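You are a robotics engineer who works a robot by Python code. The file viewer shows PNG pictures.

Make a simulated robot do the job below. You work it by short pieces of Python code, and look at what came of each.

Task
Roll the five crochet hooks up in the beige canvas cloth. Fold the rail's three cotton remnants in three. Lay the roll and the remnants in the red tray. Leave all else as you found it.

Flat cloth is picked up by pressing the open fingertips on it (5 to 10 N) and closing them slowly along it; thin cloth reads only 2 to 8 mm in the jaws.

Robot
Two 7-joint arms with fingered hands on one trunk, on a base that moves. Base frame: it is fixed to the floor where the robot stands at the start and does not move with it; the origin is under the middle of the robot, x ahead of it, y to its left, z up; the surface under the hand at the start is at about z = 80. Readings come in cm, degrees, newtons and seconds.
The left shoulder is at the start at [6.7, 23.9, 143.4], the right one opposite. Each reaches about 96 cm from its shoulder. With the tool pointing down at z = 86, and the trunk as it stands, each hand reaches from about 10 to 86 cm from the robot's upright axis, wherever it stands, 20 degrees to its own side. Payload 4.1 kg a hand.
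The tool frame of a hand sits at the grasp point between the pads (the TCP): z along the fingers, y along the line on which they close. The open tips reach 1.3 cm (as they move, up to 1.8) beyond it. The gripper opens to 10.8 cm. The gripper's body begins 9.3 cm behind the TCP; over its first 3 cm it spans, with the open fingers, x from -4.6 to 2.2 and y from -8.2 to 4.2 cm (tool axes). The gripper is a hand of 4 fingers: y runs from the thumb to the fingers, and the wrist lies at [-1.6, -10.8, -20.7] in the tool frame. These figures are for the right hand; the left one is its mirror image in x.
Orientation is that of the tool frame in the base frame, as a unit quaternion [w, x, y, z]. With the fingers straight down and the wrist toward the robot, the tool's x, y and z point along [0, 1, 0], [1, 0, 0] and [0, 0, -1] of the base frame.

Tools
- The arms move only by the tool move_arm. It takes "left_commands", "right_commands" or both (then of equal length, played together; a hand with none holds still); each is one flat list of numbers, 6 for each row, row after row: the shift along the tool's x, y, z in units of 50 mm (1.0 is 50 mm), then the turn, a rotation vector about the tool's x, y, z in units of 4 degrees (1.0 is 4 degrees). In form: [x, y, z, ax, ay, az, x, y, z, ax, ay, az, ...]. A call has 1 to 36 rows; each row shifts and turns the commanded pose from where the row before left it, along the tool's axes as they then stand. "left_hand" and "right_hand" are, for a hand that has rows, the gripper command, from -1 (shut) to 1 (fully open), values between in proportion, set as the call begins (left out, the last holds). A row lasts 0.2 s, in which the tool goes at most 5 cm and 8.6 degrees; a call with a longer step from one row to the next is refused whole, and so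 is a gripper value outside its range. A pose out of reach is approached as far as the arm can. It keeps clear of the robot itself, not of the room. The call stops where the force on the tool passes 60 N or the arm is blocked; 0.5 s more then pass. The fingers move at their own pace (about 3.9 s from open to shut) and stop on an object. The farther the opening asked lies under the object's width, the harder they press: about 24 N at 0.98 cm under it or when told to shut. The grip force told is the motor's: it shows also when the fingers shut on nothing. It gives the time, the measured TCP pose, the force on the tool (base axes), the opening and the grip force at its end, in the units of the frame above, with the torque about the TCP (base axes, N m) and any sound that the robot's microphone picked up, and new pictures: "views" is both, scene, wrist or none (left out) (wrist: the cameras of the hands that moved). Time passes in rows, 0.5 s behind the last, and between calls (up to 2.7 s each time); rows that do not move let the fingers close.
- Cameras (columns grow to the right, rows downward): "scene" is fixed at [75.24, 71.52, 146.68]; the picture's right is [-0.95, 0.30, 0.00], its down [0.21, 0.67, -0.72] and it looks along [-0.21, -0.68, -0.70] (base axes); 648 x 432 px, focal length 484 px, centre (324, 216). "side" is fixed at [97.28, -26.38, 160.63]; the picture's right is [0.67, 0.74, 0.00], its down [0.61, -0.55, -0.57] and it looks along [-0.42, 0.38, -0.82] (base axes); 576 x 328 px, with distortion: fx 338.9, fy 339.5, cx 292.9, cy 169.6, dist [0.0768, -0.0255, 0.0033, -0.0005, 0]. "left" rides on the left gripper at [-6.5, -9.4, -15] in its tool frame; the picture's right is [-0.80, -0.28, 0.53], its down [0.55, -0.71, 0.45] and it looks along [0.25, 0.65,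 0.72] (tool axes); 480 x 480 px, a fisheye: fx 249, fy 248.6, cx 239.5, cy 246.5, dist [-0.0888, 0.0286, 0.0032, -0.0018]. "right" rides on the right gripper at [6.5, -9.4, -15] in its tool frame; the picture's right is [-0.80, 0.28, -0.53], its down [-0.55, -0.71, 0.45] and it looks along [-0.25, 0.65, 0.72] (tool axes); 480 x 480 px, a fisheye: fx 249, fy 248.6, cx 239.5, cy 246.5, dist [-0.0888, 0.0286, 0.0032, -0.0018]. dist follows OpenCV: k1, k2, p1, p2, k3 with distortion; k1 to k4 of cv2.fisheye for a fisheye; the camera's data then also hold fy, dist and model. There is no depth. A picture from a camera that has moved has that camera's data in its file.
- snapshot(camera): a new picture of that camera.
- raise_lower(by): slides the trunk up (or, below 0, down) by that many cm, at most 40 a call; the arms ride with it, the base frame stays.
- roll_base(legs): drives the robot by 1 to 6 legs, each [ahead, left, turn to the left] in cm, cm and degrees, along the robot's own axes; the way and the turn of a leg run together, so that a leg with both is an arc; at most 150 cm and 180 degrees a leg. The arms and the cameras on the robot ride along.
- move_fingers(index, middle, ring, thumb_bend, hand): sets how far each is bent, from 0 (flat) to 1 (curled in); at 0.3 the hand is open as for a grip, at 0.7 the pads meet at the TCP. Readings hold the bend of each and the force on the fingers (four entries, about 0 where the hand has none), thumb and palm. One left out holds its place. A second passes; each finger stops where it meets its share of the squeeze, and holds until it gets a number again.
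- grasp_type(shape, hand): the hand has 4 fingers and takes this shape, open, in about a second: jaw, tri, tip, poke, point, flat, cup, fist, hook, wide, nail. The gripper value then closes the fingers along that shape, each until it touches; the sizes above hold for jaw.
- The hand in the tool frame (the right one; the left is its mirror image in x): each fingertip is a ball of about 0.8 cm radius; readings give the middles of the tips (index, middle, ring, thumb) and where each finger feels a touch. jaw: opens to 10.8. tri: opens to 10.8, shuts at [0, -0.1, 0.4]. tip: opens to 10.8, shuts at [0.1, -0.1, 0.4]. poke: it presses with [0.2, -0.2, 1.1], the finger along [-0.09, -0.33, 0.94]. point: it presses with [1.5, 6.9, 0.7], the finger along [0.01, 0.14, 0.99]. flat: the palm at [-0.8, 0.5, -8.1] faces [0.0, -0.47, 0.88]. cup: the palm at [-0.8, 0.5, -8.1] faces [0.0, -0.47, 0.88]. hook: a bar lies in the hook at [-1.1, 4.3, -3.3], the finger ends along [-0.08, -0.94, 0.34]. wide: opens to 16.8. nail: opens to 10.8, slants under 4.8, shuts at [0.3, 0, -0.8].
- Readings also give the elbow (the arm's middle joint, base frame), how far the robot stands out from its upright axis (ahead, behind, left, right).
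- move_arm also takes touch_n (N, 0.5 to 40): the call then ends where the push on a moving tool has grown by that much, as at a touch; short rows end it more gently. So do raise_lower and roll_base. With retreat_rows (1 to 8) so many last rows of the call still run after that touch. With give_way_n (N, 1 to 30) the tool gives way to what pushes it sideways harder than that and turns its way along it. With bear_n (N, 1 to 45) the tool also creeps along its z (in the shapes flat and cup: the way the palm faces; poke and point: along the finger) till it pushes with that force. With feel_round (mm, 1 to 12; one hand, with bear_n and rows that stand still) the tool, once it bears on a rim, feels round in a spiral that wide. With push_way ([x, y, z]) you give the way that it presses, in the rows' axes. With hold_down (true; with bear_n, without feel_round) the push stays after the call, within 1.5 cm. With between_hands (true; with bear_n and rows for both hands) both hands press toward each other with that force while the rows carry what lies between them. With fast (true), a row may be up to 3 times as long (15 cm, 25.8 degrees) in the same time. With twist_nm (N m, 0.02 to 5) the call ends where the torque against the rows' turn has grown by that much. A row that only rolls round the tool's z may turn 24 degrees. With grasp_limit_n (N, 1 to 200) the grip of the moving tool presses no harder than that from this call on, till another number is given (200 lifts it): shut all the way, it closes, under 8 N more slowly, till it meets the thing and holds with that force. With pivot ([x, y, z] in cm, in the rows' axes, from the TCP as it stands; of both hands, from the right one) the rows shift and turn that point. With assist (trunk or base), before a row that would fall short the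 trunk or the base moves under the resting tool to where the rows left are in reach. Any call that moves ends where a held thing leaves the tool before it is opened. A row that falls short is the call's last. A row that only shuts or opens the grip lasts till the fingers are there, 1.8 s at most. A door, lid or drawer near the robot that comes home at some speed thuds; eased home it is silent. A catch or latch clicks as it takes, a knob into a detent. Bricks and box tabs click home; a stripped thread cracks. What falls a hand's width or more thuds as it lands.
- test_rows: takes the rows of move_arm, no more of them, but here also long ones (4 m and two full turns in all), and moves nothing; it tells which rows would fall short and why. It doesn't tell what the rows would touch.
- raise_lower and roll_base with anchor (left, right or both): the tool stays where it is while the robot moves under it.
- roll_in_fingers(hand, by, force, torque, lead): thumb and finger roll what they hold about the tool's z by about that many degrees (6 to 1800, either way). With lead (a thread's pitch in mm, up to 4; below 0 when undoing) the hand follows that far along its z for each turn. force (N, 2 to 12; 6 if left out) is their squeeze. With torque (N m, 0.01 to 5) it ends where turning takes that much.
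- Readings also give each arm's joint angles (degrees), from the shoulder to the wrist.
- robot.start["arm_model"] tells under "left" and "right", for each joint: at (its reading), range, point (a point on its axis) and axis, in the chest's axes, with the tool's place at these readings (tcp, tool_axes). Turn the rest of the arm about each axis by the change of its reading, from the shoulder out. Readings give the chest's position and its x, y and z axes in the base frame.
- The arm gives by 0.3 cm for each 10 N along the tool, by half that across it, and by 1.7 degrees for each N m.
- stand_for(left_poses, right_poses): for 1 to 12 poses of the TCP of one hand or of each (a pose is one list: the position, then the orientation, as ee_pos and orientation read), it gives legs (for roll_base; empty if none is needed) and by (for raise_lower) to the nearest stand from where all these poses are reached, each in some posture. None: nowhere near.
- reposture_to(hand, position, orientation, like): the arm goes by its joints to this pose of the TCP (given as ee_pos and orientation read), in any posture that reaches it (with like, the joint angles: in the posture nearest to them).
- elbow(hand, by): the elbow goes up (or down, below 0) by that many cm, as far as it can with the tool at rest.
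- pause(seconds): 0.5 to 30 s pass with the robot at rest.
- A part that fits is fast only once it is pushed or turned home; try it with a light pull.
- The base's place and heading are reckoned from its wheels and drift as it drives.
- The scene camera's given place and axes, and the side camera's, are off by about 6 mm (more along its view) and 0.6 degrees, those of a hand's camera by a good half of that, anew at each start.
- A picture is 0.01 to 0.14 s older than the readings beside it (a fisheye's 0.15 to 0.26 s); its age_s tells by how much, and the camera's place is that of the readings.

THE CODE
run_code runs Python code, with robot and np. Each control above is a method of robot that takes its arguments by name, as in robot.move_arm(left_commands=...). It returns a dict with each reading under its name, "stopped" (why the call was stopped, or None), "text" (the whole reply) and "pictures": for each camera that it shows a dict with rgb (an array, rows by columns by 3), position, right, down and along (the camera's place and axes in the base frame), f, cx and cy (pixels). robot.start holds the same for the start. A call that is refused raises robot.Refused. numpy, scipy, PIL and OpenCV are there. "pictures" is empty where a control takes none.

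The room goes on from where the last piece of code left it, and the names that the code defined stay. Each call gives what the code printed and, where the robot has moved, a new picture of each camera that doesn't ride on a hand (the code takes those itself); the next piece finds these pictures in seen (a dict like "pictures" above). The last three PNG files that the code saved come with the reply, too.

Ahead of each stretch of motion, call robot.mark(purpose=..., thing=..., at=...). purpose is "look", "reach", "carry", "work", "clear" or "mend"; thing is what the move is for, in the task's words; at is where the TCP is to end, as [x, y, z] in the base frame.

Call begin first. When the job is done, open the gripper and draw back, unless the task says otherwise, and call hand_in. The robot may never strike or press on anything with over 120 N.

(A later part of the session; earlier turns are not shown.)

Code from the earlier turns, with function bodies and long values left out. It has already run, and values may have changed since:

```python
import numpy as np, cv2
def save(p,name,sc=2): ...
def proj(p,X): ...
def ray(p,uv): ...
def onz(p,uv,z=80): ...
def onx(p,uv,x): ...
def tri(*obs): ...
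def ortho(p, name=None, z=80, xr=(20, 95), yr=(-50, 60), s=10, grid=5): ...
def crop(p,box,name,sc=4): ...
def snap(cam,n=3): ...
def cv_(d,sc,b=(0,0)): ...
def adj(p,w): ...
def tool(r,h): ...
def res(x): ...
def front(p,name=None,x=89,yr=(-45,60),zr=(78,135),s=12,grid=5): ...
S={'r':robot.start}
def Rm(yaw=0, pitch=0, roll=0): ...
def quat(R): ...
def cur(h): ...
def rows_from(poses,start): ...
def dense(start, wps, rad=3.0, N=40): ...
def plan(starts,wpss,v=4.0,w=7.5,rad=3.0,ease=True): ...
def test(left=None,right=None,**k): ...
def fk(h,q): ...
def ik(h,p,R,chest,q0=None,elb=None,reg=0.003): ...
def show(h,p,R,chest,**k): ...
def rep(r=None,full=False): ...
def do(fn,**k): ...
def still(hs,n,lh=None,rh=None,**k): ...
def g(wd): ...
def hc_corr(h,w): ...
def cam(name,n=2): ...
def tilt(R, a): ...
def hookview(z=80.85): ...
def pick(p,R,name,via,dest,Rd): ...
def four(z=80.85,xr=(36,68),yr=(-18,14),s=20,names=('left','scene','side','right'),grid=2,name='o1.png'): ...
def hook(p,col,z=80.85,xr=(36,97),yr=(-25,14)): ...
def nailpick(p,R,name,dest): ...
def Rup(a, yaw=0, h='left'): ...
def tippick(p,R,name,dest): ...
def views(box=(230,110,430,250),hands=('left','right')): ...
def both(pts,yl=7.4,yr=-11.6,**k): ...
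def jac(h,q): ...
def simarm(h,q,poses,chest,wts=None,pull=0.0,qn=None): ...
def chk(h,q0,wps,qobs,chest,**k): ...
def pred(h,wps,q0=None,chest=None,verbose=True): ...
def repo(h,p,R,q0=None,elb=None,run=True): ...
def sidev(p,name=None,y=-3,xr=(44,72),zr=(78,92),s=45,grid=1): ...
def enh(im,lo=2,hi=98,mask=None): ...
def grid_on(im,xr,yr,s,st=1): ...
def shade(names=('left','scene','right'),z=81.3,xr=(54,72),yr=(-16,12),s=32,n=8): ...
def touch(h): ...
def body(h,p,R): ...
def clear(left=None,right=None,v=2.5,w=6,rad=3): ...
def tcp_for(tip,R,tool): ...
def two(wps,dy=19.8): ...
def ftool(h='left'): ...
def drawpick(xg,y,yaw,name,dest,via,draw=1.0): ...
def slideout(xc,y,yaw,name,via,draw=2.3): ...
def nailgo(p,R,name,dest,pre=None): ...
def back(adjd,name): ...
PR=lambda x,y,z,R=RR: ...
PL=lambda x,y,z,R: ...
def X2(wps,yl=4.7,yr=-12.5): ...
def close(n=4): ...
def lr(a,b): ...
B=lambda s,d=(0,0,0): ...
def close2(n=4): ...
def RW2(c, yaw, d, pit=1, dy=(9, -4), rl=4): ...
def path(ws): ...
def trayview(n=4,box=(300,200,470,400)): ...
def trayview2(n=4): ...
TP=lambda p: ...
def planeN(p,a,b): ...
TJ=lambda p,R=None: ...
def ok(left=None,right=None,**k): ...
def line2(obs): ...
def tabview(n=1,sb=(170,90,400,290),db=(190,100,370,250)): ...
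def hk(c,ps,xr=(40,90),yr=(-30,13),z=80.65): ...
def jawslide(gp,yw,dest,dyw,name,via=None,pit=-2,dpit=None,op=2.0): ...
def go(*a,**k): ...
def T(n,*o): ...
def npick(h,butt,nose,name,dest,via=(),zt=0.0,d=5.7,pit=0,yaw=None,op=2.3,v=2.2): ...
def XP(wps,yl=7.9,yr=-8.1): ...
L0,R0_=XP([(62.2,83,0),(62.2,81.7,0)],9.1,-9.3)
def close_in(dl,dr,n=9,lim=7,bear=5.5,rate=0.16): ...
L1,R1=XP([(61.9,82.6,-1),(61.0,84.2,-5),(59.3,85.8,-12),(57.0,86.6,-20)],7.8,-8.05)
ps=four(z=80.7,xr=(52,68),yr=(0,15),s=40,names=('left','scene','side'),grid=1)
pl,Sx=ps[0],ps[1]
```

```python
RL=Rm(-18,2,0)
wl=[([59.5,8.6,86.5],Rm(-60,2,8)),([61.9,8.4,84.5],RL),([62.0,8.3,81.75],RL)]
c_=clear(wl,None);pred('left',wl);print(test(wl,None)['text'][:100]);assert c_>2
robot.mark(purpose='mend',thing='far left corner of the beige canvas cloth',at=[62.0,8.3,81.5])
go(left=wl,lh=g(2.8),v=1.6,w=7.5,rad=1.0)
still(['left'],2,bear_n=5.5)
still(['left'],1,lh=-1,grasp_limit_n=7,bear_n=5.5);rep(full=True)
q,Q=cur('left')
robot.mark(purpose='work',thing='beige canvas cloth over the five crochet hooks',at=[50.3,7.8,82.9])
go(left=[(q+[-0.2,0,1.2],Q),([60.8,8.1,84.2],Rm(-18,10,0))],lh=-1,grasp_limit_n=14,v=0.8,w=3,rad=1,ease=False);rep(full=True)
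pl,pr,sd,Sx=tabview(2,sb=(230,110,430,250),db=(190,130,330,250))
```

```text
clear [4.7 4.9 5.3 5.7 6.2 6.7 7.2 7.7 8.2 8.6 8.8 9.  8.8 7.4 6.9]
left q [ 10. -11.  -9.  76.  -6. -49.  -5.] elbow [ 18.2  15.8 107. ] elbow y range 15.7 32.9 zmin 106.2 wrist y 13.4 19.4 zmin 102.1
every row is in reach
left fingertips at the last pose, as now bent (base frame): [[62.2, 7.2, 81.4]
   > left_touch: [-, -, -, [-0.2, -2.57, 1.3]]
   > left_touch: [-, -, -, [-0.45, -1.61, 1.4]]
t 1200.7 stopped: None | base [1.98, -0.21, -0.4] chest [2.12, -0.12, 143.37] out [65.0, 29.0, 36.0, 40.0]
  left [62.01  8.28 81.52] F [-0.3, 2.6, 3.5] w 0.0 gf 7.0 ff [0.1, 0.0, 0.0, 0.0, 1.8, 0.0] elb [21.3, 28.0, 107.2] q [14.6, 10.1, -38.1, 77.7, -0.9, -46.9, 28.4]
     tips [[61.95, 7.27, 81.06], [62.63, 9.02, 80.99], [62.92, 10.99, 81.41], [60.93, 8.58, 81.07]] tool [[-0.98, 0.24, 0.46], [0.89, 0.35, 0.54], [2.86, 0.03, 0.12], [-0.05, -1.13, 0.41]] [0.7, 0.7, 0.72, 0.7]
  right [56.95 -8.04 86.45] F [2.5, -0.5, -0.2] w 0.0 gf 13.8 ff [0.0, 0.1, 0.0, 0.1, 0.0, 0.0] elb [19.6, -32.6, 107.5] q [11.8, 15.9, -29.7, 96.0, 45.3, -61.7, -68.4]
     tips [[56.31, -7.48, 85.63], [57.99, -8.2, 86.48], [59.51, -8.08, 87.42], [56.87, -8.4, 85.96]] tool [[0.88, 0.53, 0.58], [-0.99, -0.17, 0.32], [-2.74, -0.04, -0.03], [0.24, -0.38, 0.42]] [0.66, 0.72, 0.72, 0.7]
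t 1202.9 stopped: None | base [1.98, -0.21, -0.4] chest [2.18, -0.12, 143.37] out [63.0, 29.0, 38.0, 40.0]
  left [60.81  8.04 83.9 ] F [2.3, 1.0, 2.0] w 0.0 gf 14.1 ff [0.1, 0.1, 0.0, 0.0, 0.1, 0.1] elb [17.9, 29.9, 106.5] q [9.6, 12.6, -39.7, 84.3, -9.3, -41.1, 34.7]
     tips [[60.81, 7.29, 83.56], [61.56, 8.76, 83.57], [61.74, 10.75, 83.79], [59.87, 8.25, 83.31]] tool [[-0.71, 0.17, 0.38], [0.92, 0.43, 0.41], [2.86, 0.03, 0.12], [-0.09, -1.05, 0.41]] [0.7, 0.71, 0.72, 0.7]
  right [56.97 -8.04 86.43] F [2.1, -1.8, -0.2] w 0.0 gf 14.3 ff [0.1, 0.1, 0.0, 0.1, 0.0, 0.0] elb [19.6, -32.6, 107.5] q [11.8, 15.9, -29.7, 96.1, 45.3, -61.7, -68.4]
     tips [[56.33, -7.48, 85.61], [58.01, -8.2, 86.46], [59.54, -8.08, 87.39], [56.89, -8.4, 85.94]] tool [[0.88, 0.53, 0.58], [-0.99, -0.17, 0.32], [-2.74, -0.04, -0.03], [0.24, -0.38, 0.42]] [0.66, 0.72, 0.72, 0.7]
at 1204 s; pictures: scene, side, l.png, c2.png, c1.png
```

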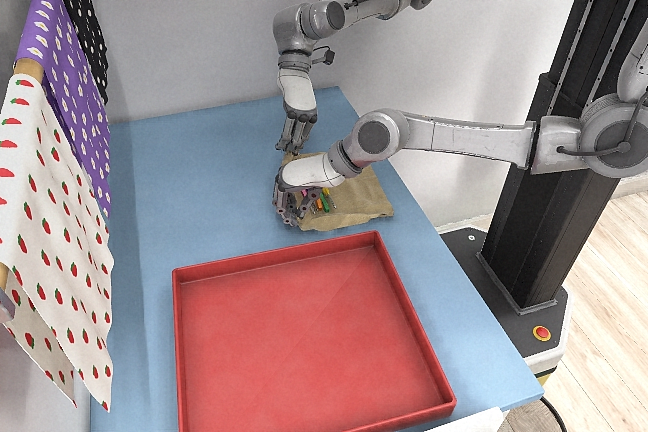

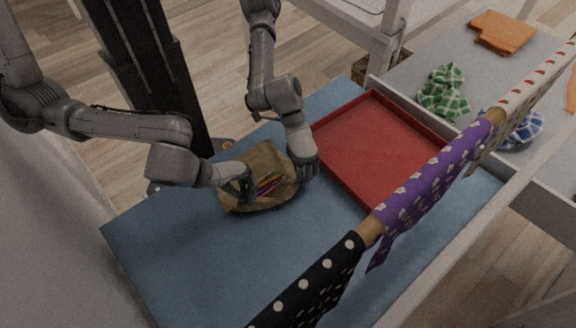

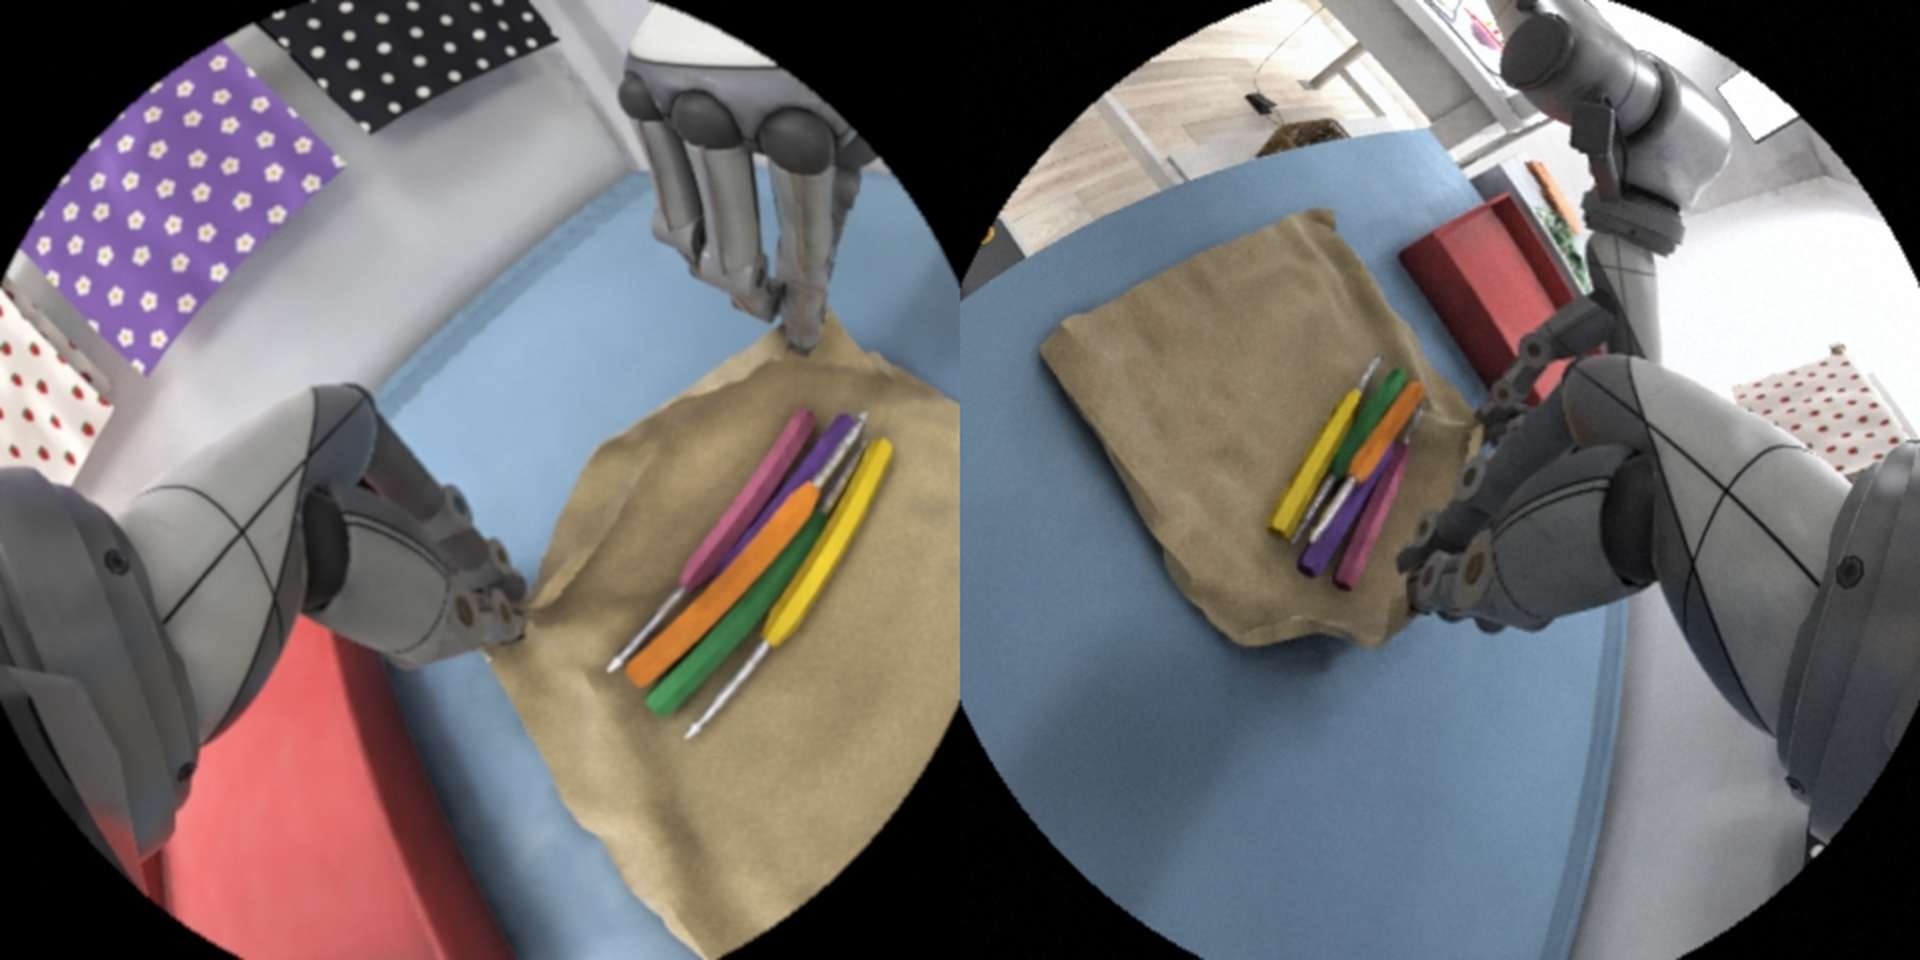

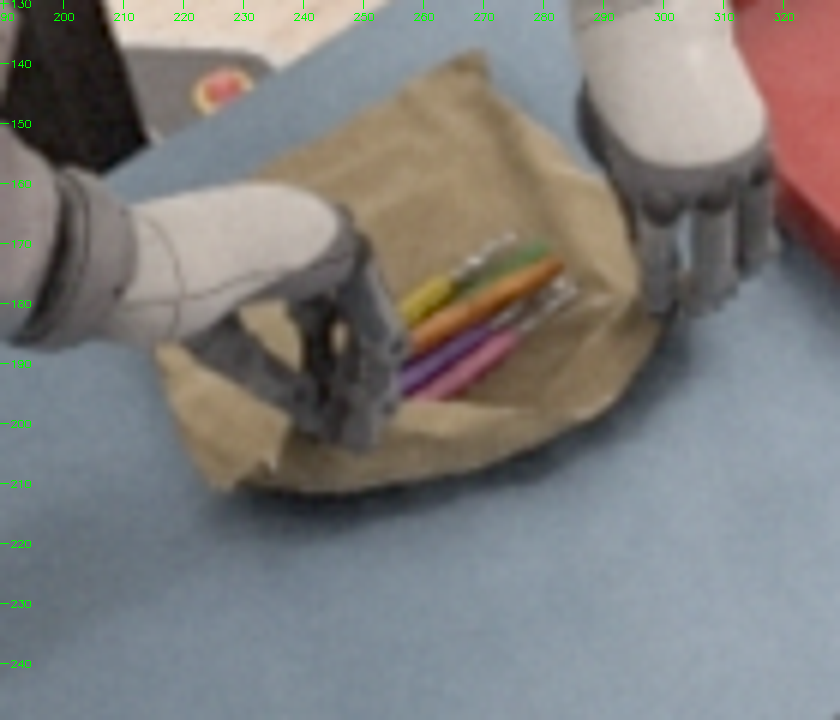

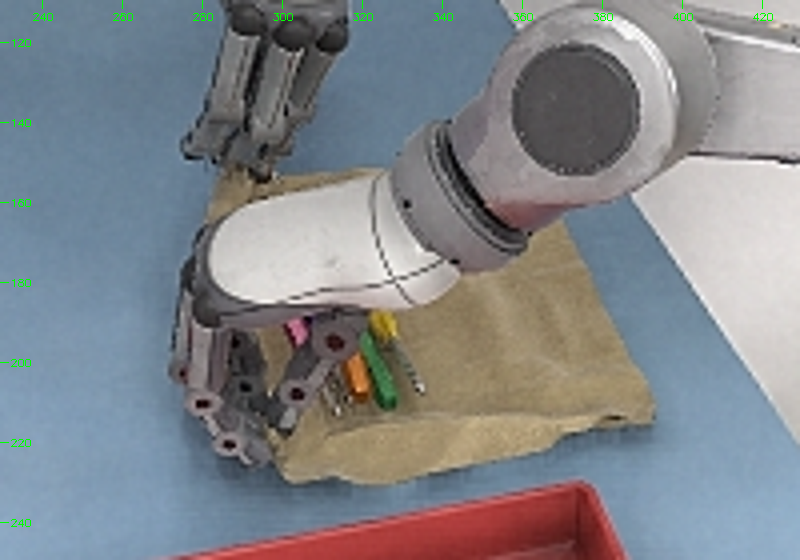

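```python
import linecache
rep(full=True)
```

```text
t 1202.9 stopped: None | base [1.98, -0.21, -0.4] chest [2.18, -0.12, 143.37] out [63.0, 29.0, 38.0, 40.0]
  left [60.81  8.04 83.9 ] F [2.3, 1.0, 2.0] w 0.0 gf 14.1 ff [0.1, 0.1, 0.0, 0.0, 0.1, 0.1] elb [17.9, 29.9, 106.5] q [9.6, 12.6, -39.7, 84.3, -9.3, -41.1, 34.7]
     tips [[60.81, 7.29, 83.56], [61.56, 8.76, 83.57], [61.74, 10.75, 83.79], [59.87, 8.25, 83.31]] tool [[-0.71, 0.17, 0.38], [0.92, 0.43, 0.41], [2.86, 0.03, 0.12], [-0.09, -1.05, 0.41]] [0.7, 0.71, 0.72, 0.7]
  right [56.97 -8.04 86.43] F [2.1, -1.8, -0.2] w 0.0 gf 14.3 ff [0.1, 0.1, 0.0, 0.1, 0.0, 0.0] elb [19.6, -32.6, 107.5] q [11.8, 15.9, -29.7, 96.1, 45.3, -61.7, -68.4]
     tips [[56.33, -7.48, 85.61], [58.01, -8.2, 86.46], [59.54, -8.08, 87.39], [56.89, -8.4, 85.94]] tool [[0.88, 0.53, 0.58], [-0.99, -0.17, 0.32], [-2.74, -0.04, -0.03], [0.24, -0.38, 0.42]] [0.66, 0.72, 0.72, 0.7]
at 1204 s; pictures: none, as the robot has not moved
```

```python
pl,pr,sd,Sx=tabview(3)
ks=sorted([k for k in linecache.cache if k.startswith('code')],key=lambda s:int(s[4:]) if s[4:].isdigit() else 0)
print(ks[-5:])
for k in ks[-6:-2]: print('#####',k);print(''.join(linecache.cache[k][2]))
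```

```text
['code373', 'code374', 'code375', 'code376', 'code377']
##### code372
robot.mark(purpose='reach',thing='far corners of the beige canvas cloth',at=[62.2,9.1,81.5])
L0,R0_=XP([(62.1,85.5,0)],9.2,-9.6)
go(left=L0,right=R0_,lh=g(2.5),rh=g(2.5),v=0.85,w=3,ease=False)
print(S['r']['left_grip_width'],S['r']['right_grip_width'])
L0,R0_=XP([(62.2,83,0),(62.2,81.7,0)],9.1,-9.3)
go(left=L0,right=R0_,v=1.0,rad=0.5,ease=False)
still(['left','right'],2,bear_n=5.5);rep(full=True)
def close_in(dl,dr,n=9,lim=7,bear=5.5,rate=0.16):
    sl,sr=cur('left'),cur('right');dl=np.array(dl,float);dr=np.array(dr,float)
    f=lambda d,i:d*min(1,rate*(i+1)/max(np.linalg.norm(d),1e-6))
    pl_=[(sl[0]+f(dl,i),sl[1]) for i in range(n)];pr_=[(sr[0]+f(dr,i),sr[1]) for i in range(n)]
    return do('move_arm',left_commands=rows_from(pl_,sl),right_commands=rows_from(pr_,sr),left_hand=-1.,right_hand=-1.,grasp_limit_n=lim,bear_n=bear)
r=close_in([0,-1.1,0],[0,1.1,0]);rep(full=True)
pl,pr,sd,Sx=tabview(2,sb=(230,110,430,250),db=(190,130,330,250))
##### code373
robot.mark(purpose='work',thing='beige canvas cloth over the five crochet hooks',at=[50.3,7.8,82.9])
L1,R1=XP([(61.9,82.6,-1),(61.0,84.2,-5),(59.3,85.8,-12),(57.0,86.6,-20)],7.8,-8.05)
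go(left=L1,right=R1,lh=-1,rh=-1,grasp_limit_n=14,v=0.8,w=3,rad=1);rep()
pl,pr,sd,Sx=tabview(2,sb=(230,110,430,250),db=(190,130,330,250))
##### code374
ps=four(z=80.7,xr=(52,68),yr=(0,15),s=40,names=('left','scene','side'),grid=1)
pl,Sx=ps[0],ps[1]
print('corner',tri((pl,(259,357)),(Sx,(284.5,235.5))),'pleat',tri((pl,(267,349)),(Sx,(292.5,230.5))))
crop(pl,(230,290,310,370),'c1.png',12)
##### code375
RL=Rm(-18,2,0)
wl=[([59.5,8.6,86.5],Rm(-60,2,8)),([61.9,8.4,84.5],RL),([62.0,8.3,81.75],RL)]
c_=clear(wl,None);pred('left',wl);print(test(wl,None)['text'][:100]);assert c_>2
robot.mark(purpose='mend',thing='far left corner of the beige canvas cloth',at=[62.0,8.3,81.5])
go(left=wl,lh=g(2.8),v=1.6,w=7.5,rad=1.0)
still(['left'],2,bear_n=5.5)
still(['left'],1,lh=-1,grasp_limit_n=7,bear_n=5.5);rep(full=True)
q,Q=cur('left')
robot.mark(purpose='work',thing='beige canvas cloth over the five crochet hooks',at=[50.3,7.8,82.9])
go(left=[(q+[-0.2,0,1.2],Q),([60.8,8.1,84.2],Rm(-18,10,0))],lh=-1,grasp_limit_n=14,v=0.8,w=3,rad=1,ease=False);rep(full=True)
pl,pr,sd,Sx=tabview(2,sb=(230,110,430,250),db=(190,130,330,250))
at 1208 s; pictures: l.png, c2.png, c1.png
```

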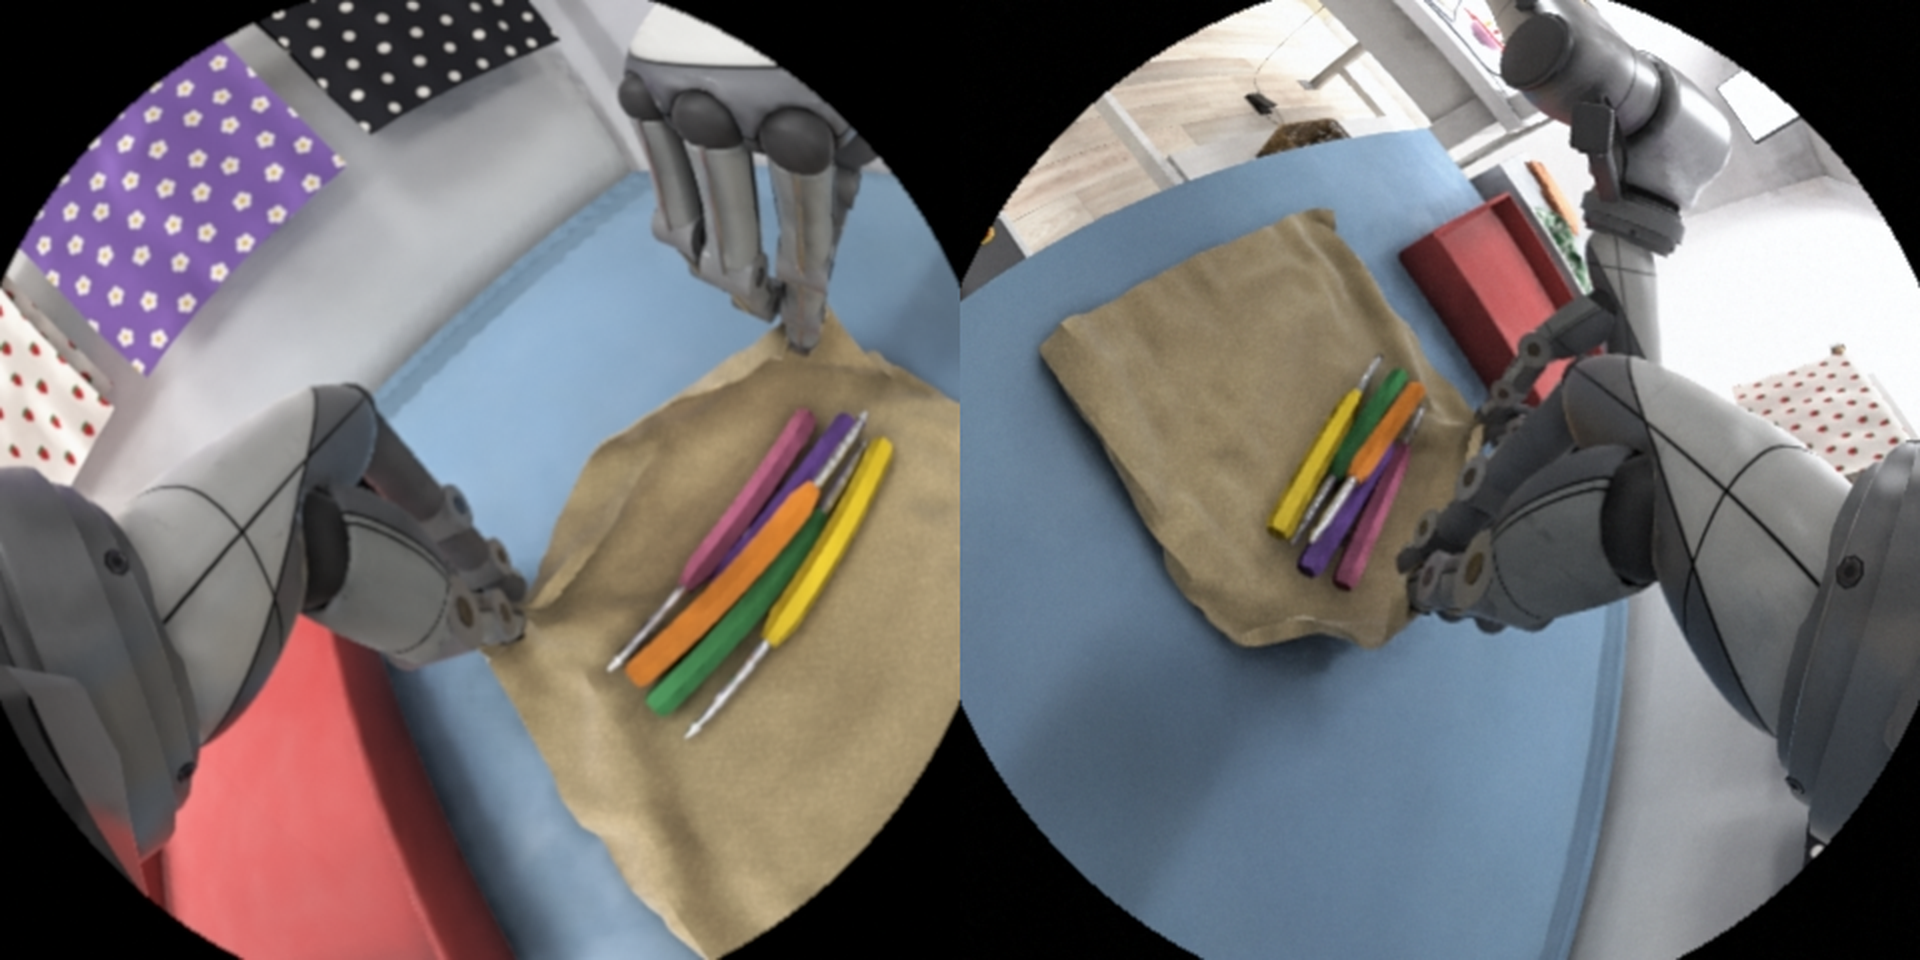

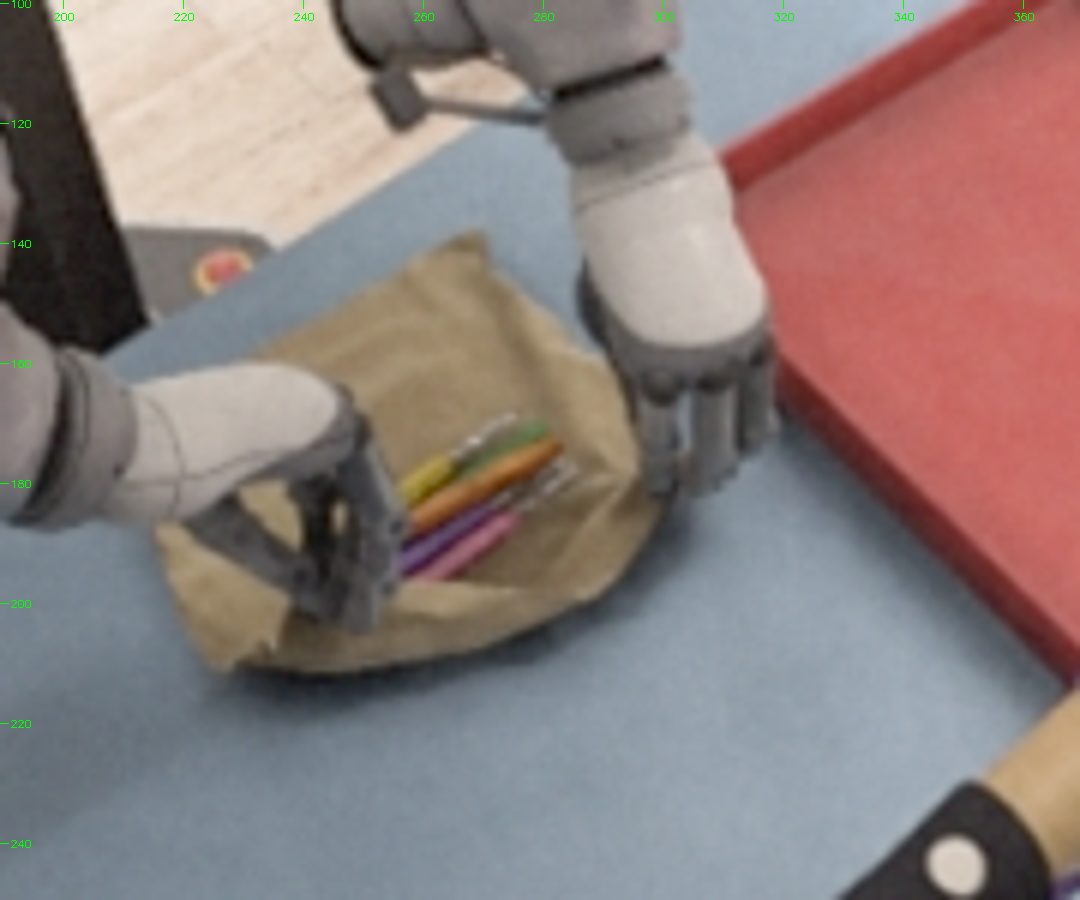

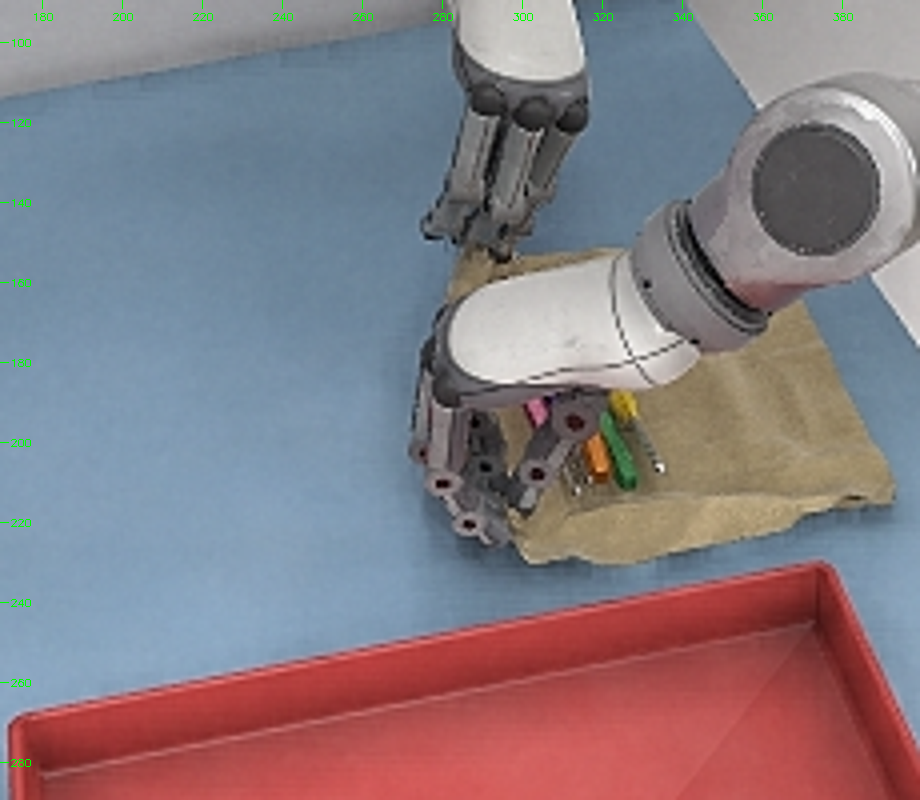

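```python
_,R1=XP([(56.6,86.5,-22),(55.6,86.6,-25),(53.5,86.2,-32),(51.3,84.4,-40),(50.4,83.0,-44)],8,-8.2)
wl=[([59.3,8.0,85.2],Rm(-16,14,0)),([56.8,8.0,86.1],Rm(-14,19,0)),([53.8,8.0,85.9],Rm(-12,23,0)),([51.5,8.0,84.3],Rm(-10,25,0)),([50.5,8.0,82.8],Rm(-10,26,0))]
clear(wl,R1);pred('left',wl);pred('right',R1)
print(test(wl,R1)['text'][:300])
```

```text
clear [8.6 8.5 8.5 8.6 8.6 8.6 8.6]
left q [-17.  -5. -22.  84. -53. -11.  46.] elbow [  0.9  19.  106.1] elbow y range 19.0 29.5 zmin 105.1 wrist y 12.8 13.9 zmin 96.7
right q [ -7.  16. -35. 101.  32. -34. -84.] elbow [  6.8 -32.8 106.1] elbow y range -33.0 -32.8 zmin 106.0 wrist y -19.7 -19.7 zmin 98.7
every row is in reach
left fingertips at the last pose, as now bent (base frame): [[50.7, 7.3, 82.5], [51.1, 8.9, 82.5], [51.0, 10.8, 82.7], [49.8, 8.1, 82.0]]
right fingertips at the last pose, as now bent (base frame): [[50.2, -7.6, 82.0], [51.4, -8.4, 83.5], [52.4, -8.2, 84.9], [50.6, -8.5, 82.6]
at 1210 s; pictures: scene, side
```

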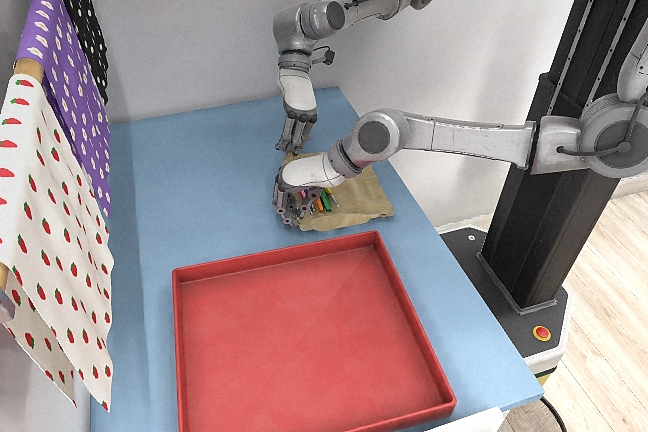

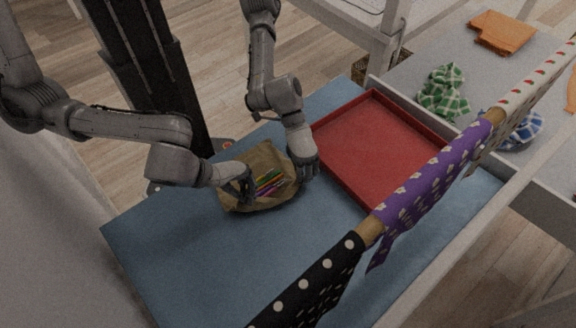

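```python
robot.mark(purpose='work',thing='beige canvas cloth over the five crochet hooks',at=[50.5,8.0,82.8])
do('elbow',hand='right',by=-2.0);rep()
go(left=wl[:3],right=R1[:3],v=0.8,w=3,rad=1);rep(full=True)
pl,pr,sd,Sx=tabview(2,sb=(230,110,430,250),db=(190,130,330,250))
```

```text
t 1211.6 stopped: None | base [1.98, -0.21, -0.4] chest [2.17, -0.1, 143.33] out [63.0, 29.0, 38.0, 32.0]
  left [60.8   8.06 83.89] F [1.5, 1.7, 1.4] w 0.0 gf 13.9 ff [0.1, 0.0, 0.0, 0.1, 0.1, 0.0] elb [17.9, 29.9, 106.5] q [9.6, 12.6, -39.7, 84.4, -9.2, -41.2, 34.7]
  right [56.98 -8.08 86.47] F [0.6, -0.7, 0.9] w 0.0 gf 13.9 ff [0.0, 0.1, 0.1, 0.1, 0.0, 0.1] elb [17.6, -25.4, 106.0] q [8.8, 3.7, -16.2, 94.8, 38.7, -72.5, -79.9]
t 1215.3 stopped: None | base [1.98, -0.21, -0.4] chest [2.05, -0.09, 143.33] out [56.0, 29.0, 38.0, 37.0]
  left [53.81  8.07 85.89] F [3.2, -0.3, 2.0] w 0.0 gf 14.3 ff [0.1, 0.0, 0.0, 0.0, 0.0, 0.1] elb [7.4, 29.7, 105.4] q [-5.5, 11.8, -38.9, 90.5, -41.6, -30.0, 56.7]
     tips [[53.8, 7.02, 85.49], [54.54, 8.85, 85.6], [54.49, 10.85, 85.78], [53.13, 8.08, 85.21]] tool [[-1.03, 0.04, 0.46], [0.92, 0.39, 0.48], [2.86, 0.03, 0.12], [-0.13, -0.88, 0.37]] [0.7, 0.7, 0.72, 0.7]
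  right [53.46 -8.17 86.24] F [1.2, -1.0, -0.1] w 0.0 gf 14.3 ff [0.1, 0.0, 0.0, 0.0, 0.1, 0.0] elb [11.5, -30.5, 105.6] q [0.1, 11.8, -27.7, 103.7, 35.2, -55.5, -78.2]
     tips [[53.03, -7.49, 85.24], [54.47, -8.33, 86.49], [55.77, -8.2, 87.71], [53.49, -8.54, 85.75]] tool [[0.89, 0.66, 0.64], [-0.99, -0.17, 0.32], [-2.74, -0.04, -0.03], [0.24, -0.38, 0.42]] [0.66, 0.72, 0.72, 0.7]
at 1216 s; pictures: scene, side, l.png, c2.png, c1.png
```

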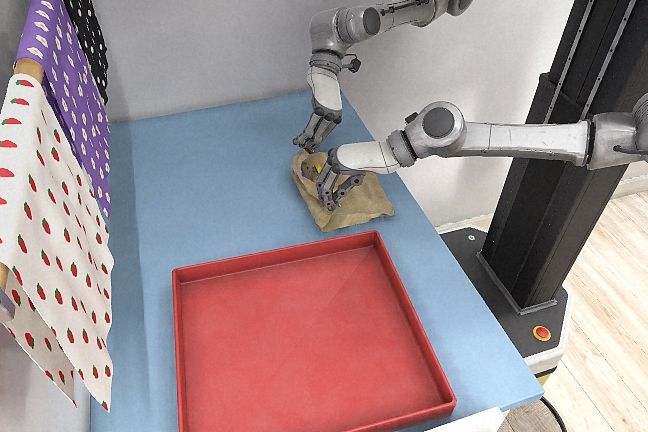

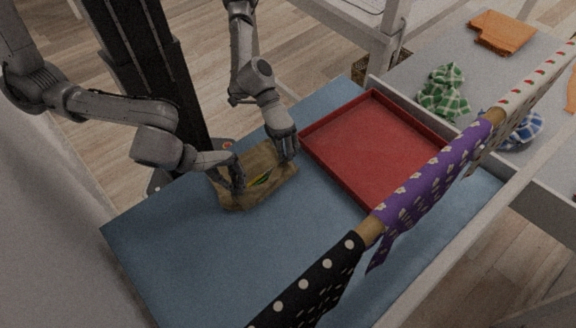

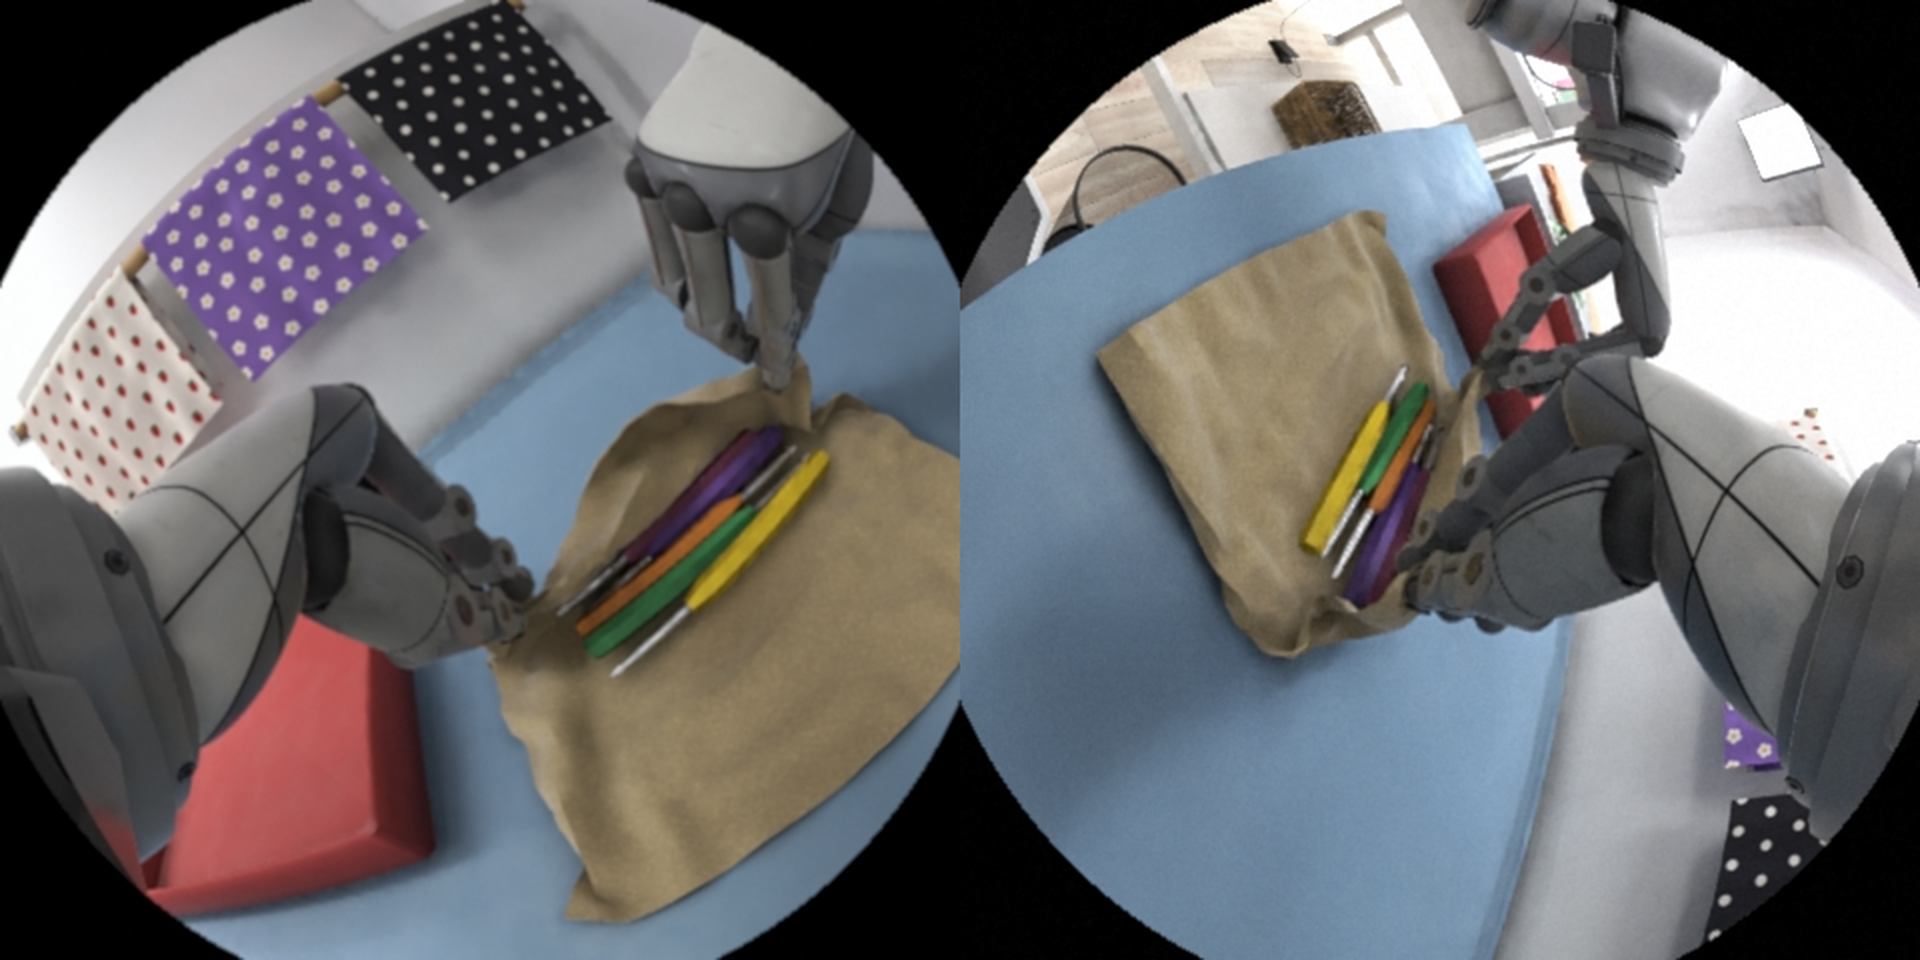

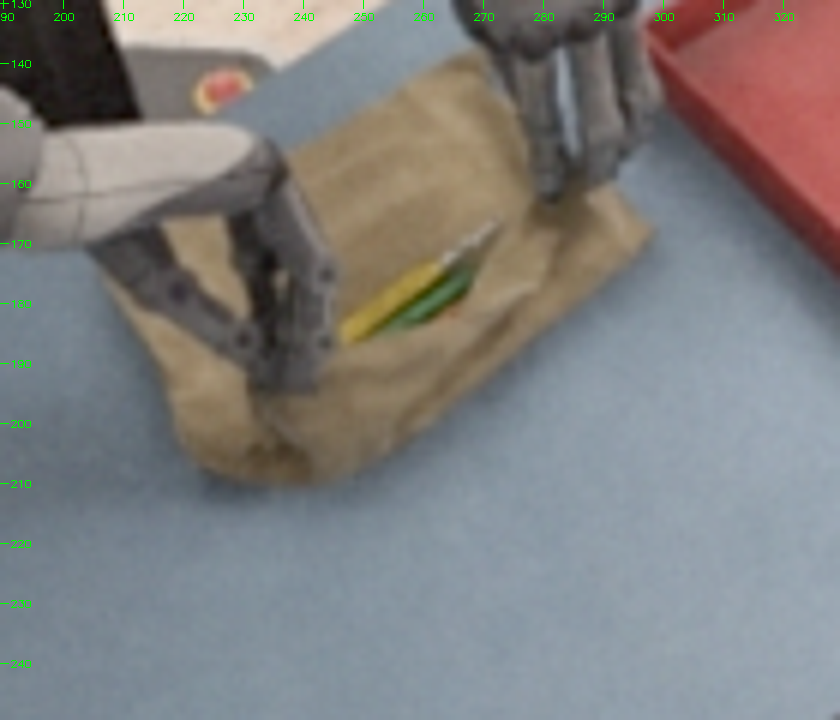

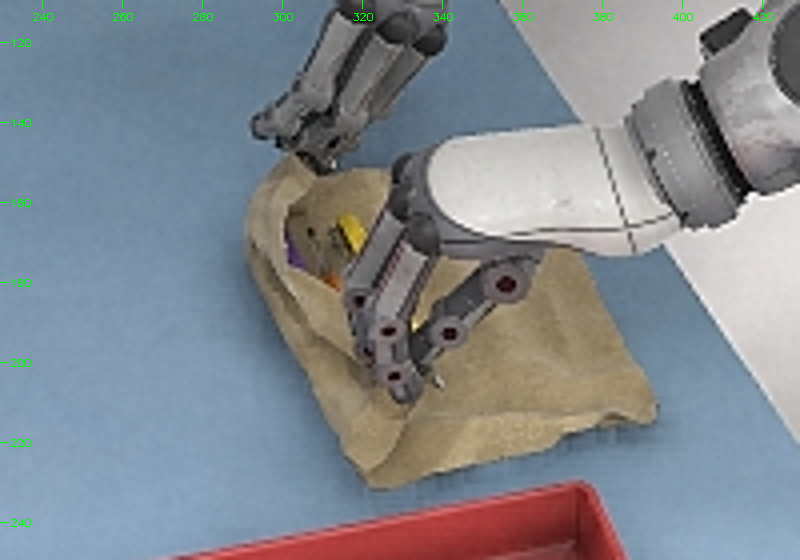

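```python
print('yellow tip',tri((pl,(306.5,337)),(pr,(223,184))))
print('yellow butt',tri((pl,(411,228)),(pr,(173,275))))
print('green butt',tri((pl,(296,325)),(pr,(229,194))))
print('purple butt',tri((pl,(387,215)),(pr,(196,301))))
print('NL',tri((pl,(284,457)),(pr,(212,107))))
ps=four(z=80.8,xr=(38,64),yr=(-15,15),s=24,grid=1)
```

```text
yellow tip (array([51.27,  6.35, 80.27]), [0.17, 0.17])
yellow butt (array([51.76, -7.77, 80.39]), [0.26, 0.26])
green butt (array([52.97,  6.49, 80.38]), [0.27, 0.27])
purple butt (array([55.36, -7.87, 80.69]), [0.26, 0.26])
NL (array([42.25, 11.93, 80.81]), [0.28, 0.28])
at 1220 s; pictures: o1.png
```

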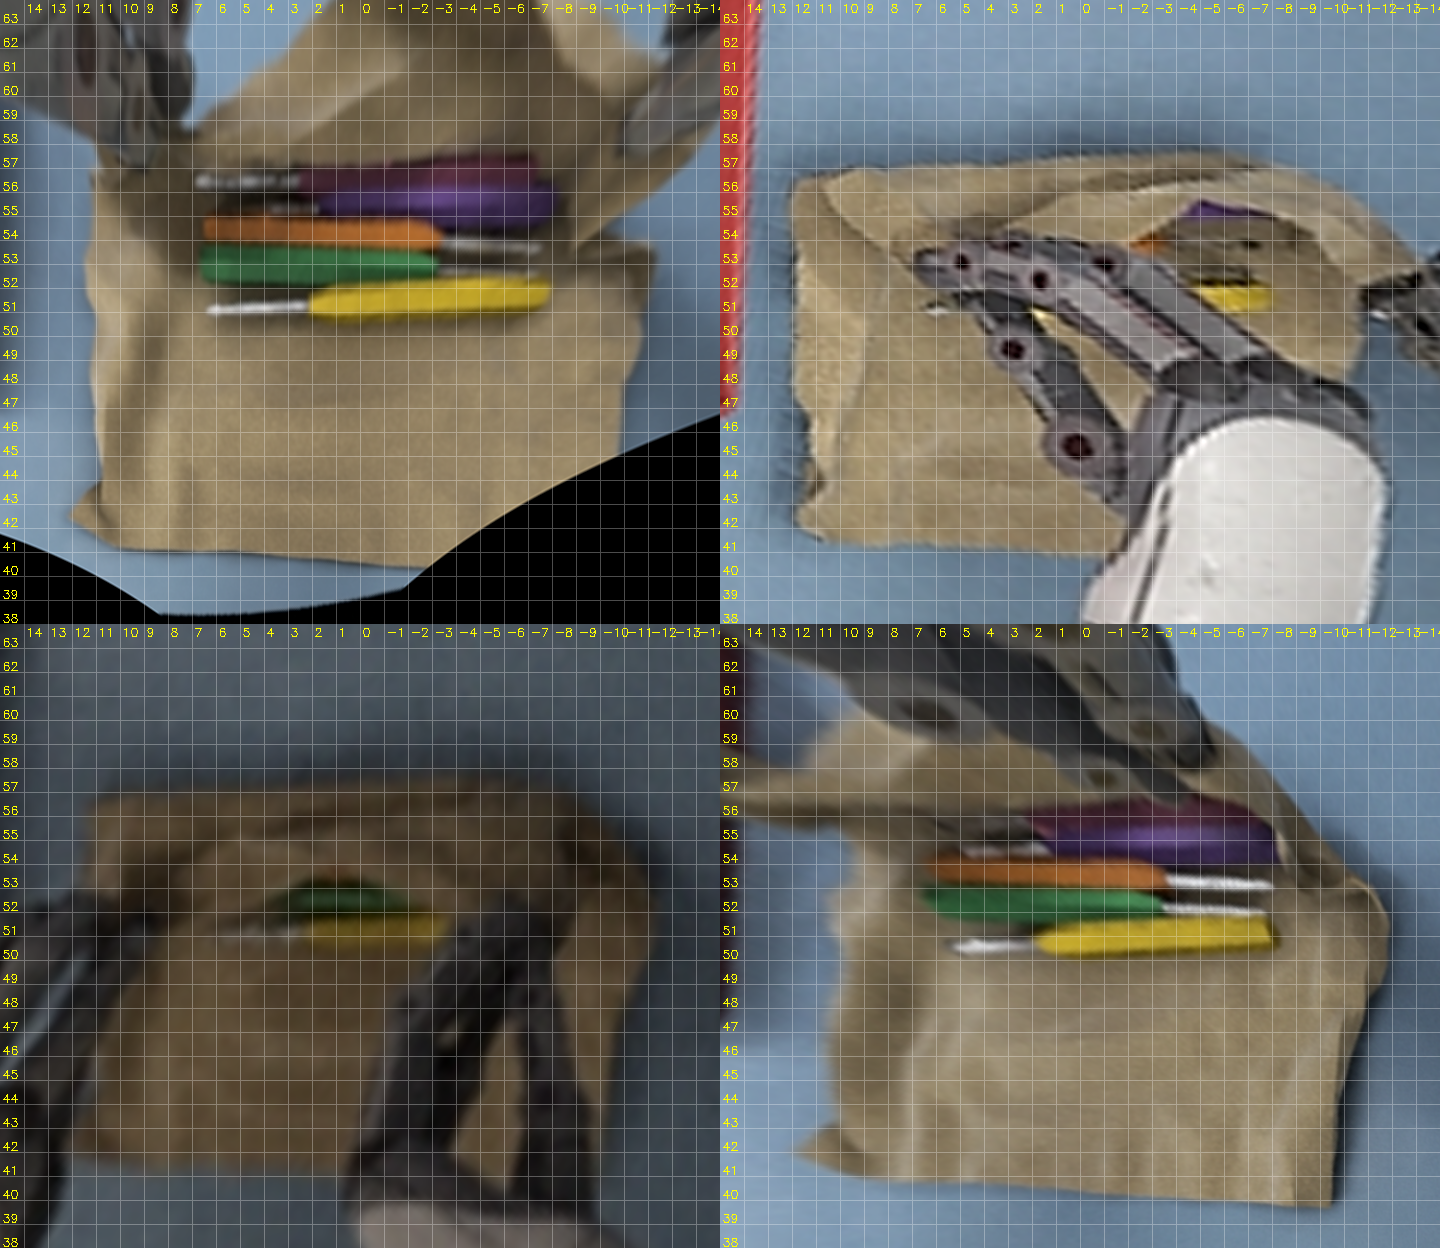

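```python
R1=[([52.2,-9.2,85.5],Rm(90,2,-36)),([50.6,-10.2,84.1],Rm(90,2,-40)),([49.9,-10.5,82.8],Rm(90,2,-42))]
wl=[([52.4,8.2,85.2],Rm(-11,24,0)),([51.0,8.4,83.9],Rm(-10,25,0)),([50.3,8.5,82.7],Rm(-10,26,0))]
clear(wl,R1);pred('right',R1)
try:
    go(left=wl,right=R1,v=0.7,w=3,rad=1)
except RuntimeError as e:
    print(e)
rep(full=True)
pl,pr,sd,Sx=tabview(2,sb=(230,110,430,250),db=(190,130,330,250))
```

```text
clear [ 9.2 10.3 11.1 11.4]
right q [ -8.  15. -29. 103.  38. -39. -91.] elbow [  5.7 -32.4 106. ] elbow y range -32.4 -30.8 zmin 105.6 wrist y -22.0 -20.1 zmin 99.0
t 1225.8 stopped: None | base [1.98, -0.21, -0.4] chest [1.98, -0.11, 143.4] out [52.0, 29.0, 38.0, 40.0]
  left [50.26  8.46 82.73] F [1.8, 0.1, 0.4] w 0.0 gf 14.3 ff [0.1, 0.1, 0.0, 0.0, 0.0, 0.0] elb [4.9, 30.5, 105.8] q [-9.0, 13.1, -39.4, 83.9, -66.1, -25.0, 82.2]
     tips [[50.31, 7.4, 82.33], [50.98, 9.23, 82.37], [50.84, 11.26, 82.63], [49.62, 8.44, 82.01]] tool [[-1.03, 0.04, 0.46], [0.88, 0.36, 0.58], [2.86, 0.03, 0.12], [-0.13, -0.88, 0.37]] [0.7, 0.7, 0.72, 0.7]
  right [ 49.9  -10.46  82.73] F [-0.8, -1.8, 1.4] w 0.0 gf 13.6 ff [0.0, 0.0, 0.1, 0.0, 0.0, 0.0] elb [5.6, -32.4, 106.1] q [-8.1, 15.0, -29.6, 102.9, 37.4, -39.3, -90.4]
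     tips [[49.65, -9.78, 81.68], [50.85, -10.62, 83.15], [51.92, -10.5, 84.58], [50.01, -10.82, 82.25]] tool [[0.89, 0.66, 0.64], [-0.99, -0.17, 0.32], [-2.74, -0.04, -0.03], [0.24, -0.38, 0.42]] [0.66, 0.72, 0.72, 0.7]
at 1226 s; pictures: scene, side, l.png, c2.png, c1.png
```

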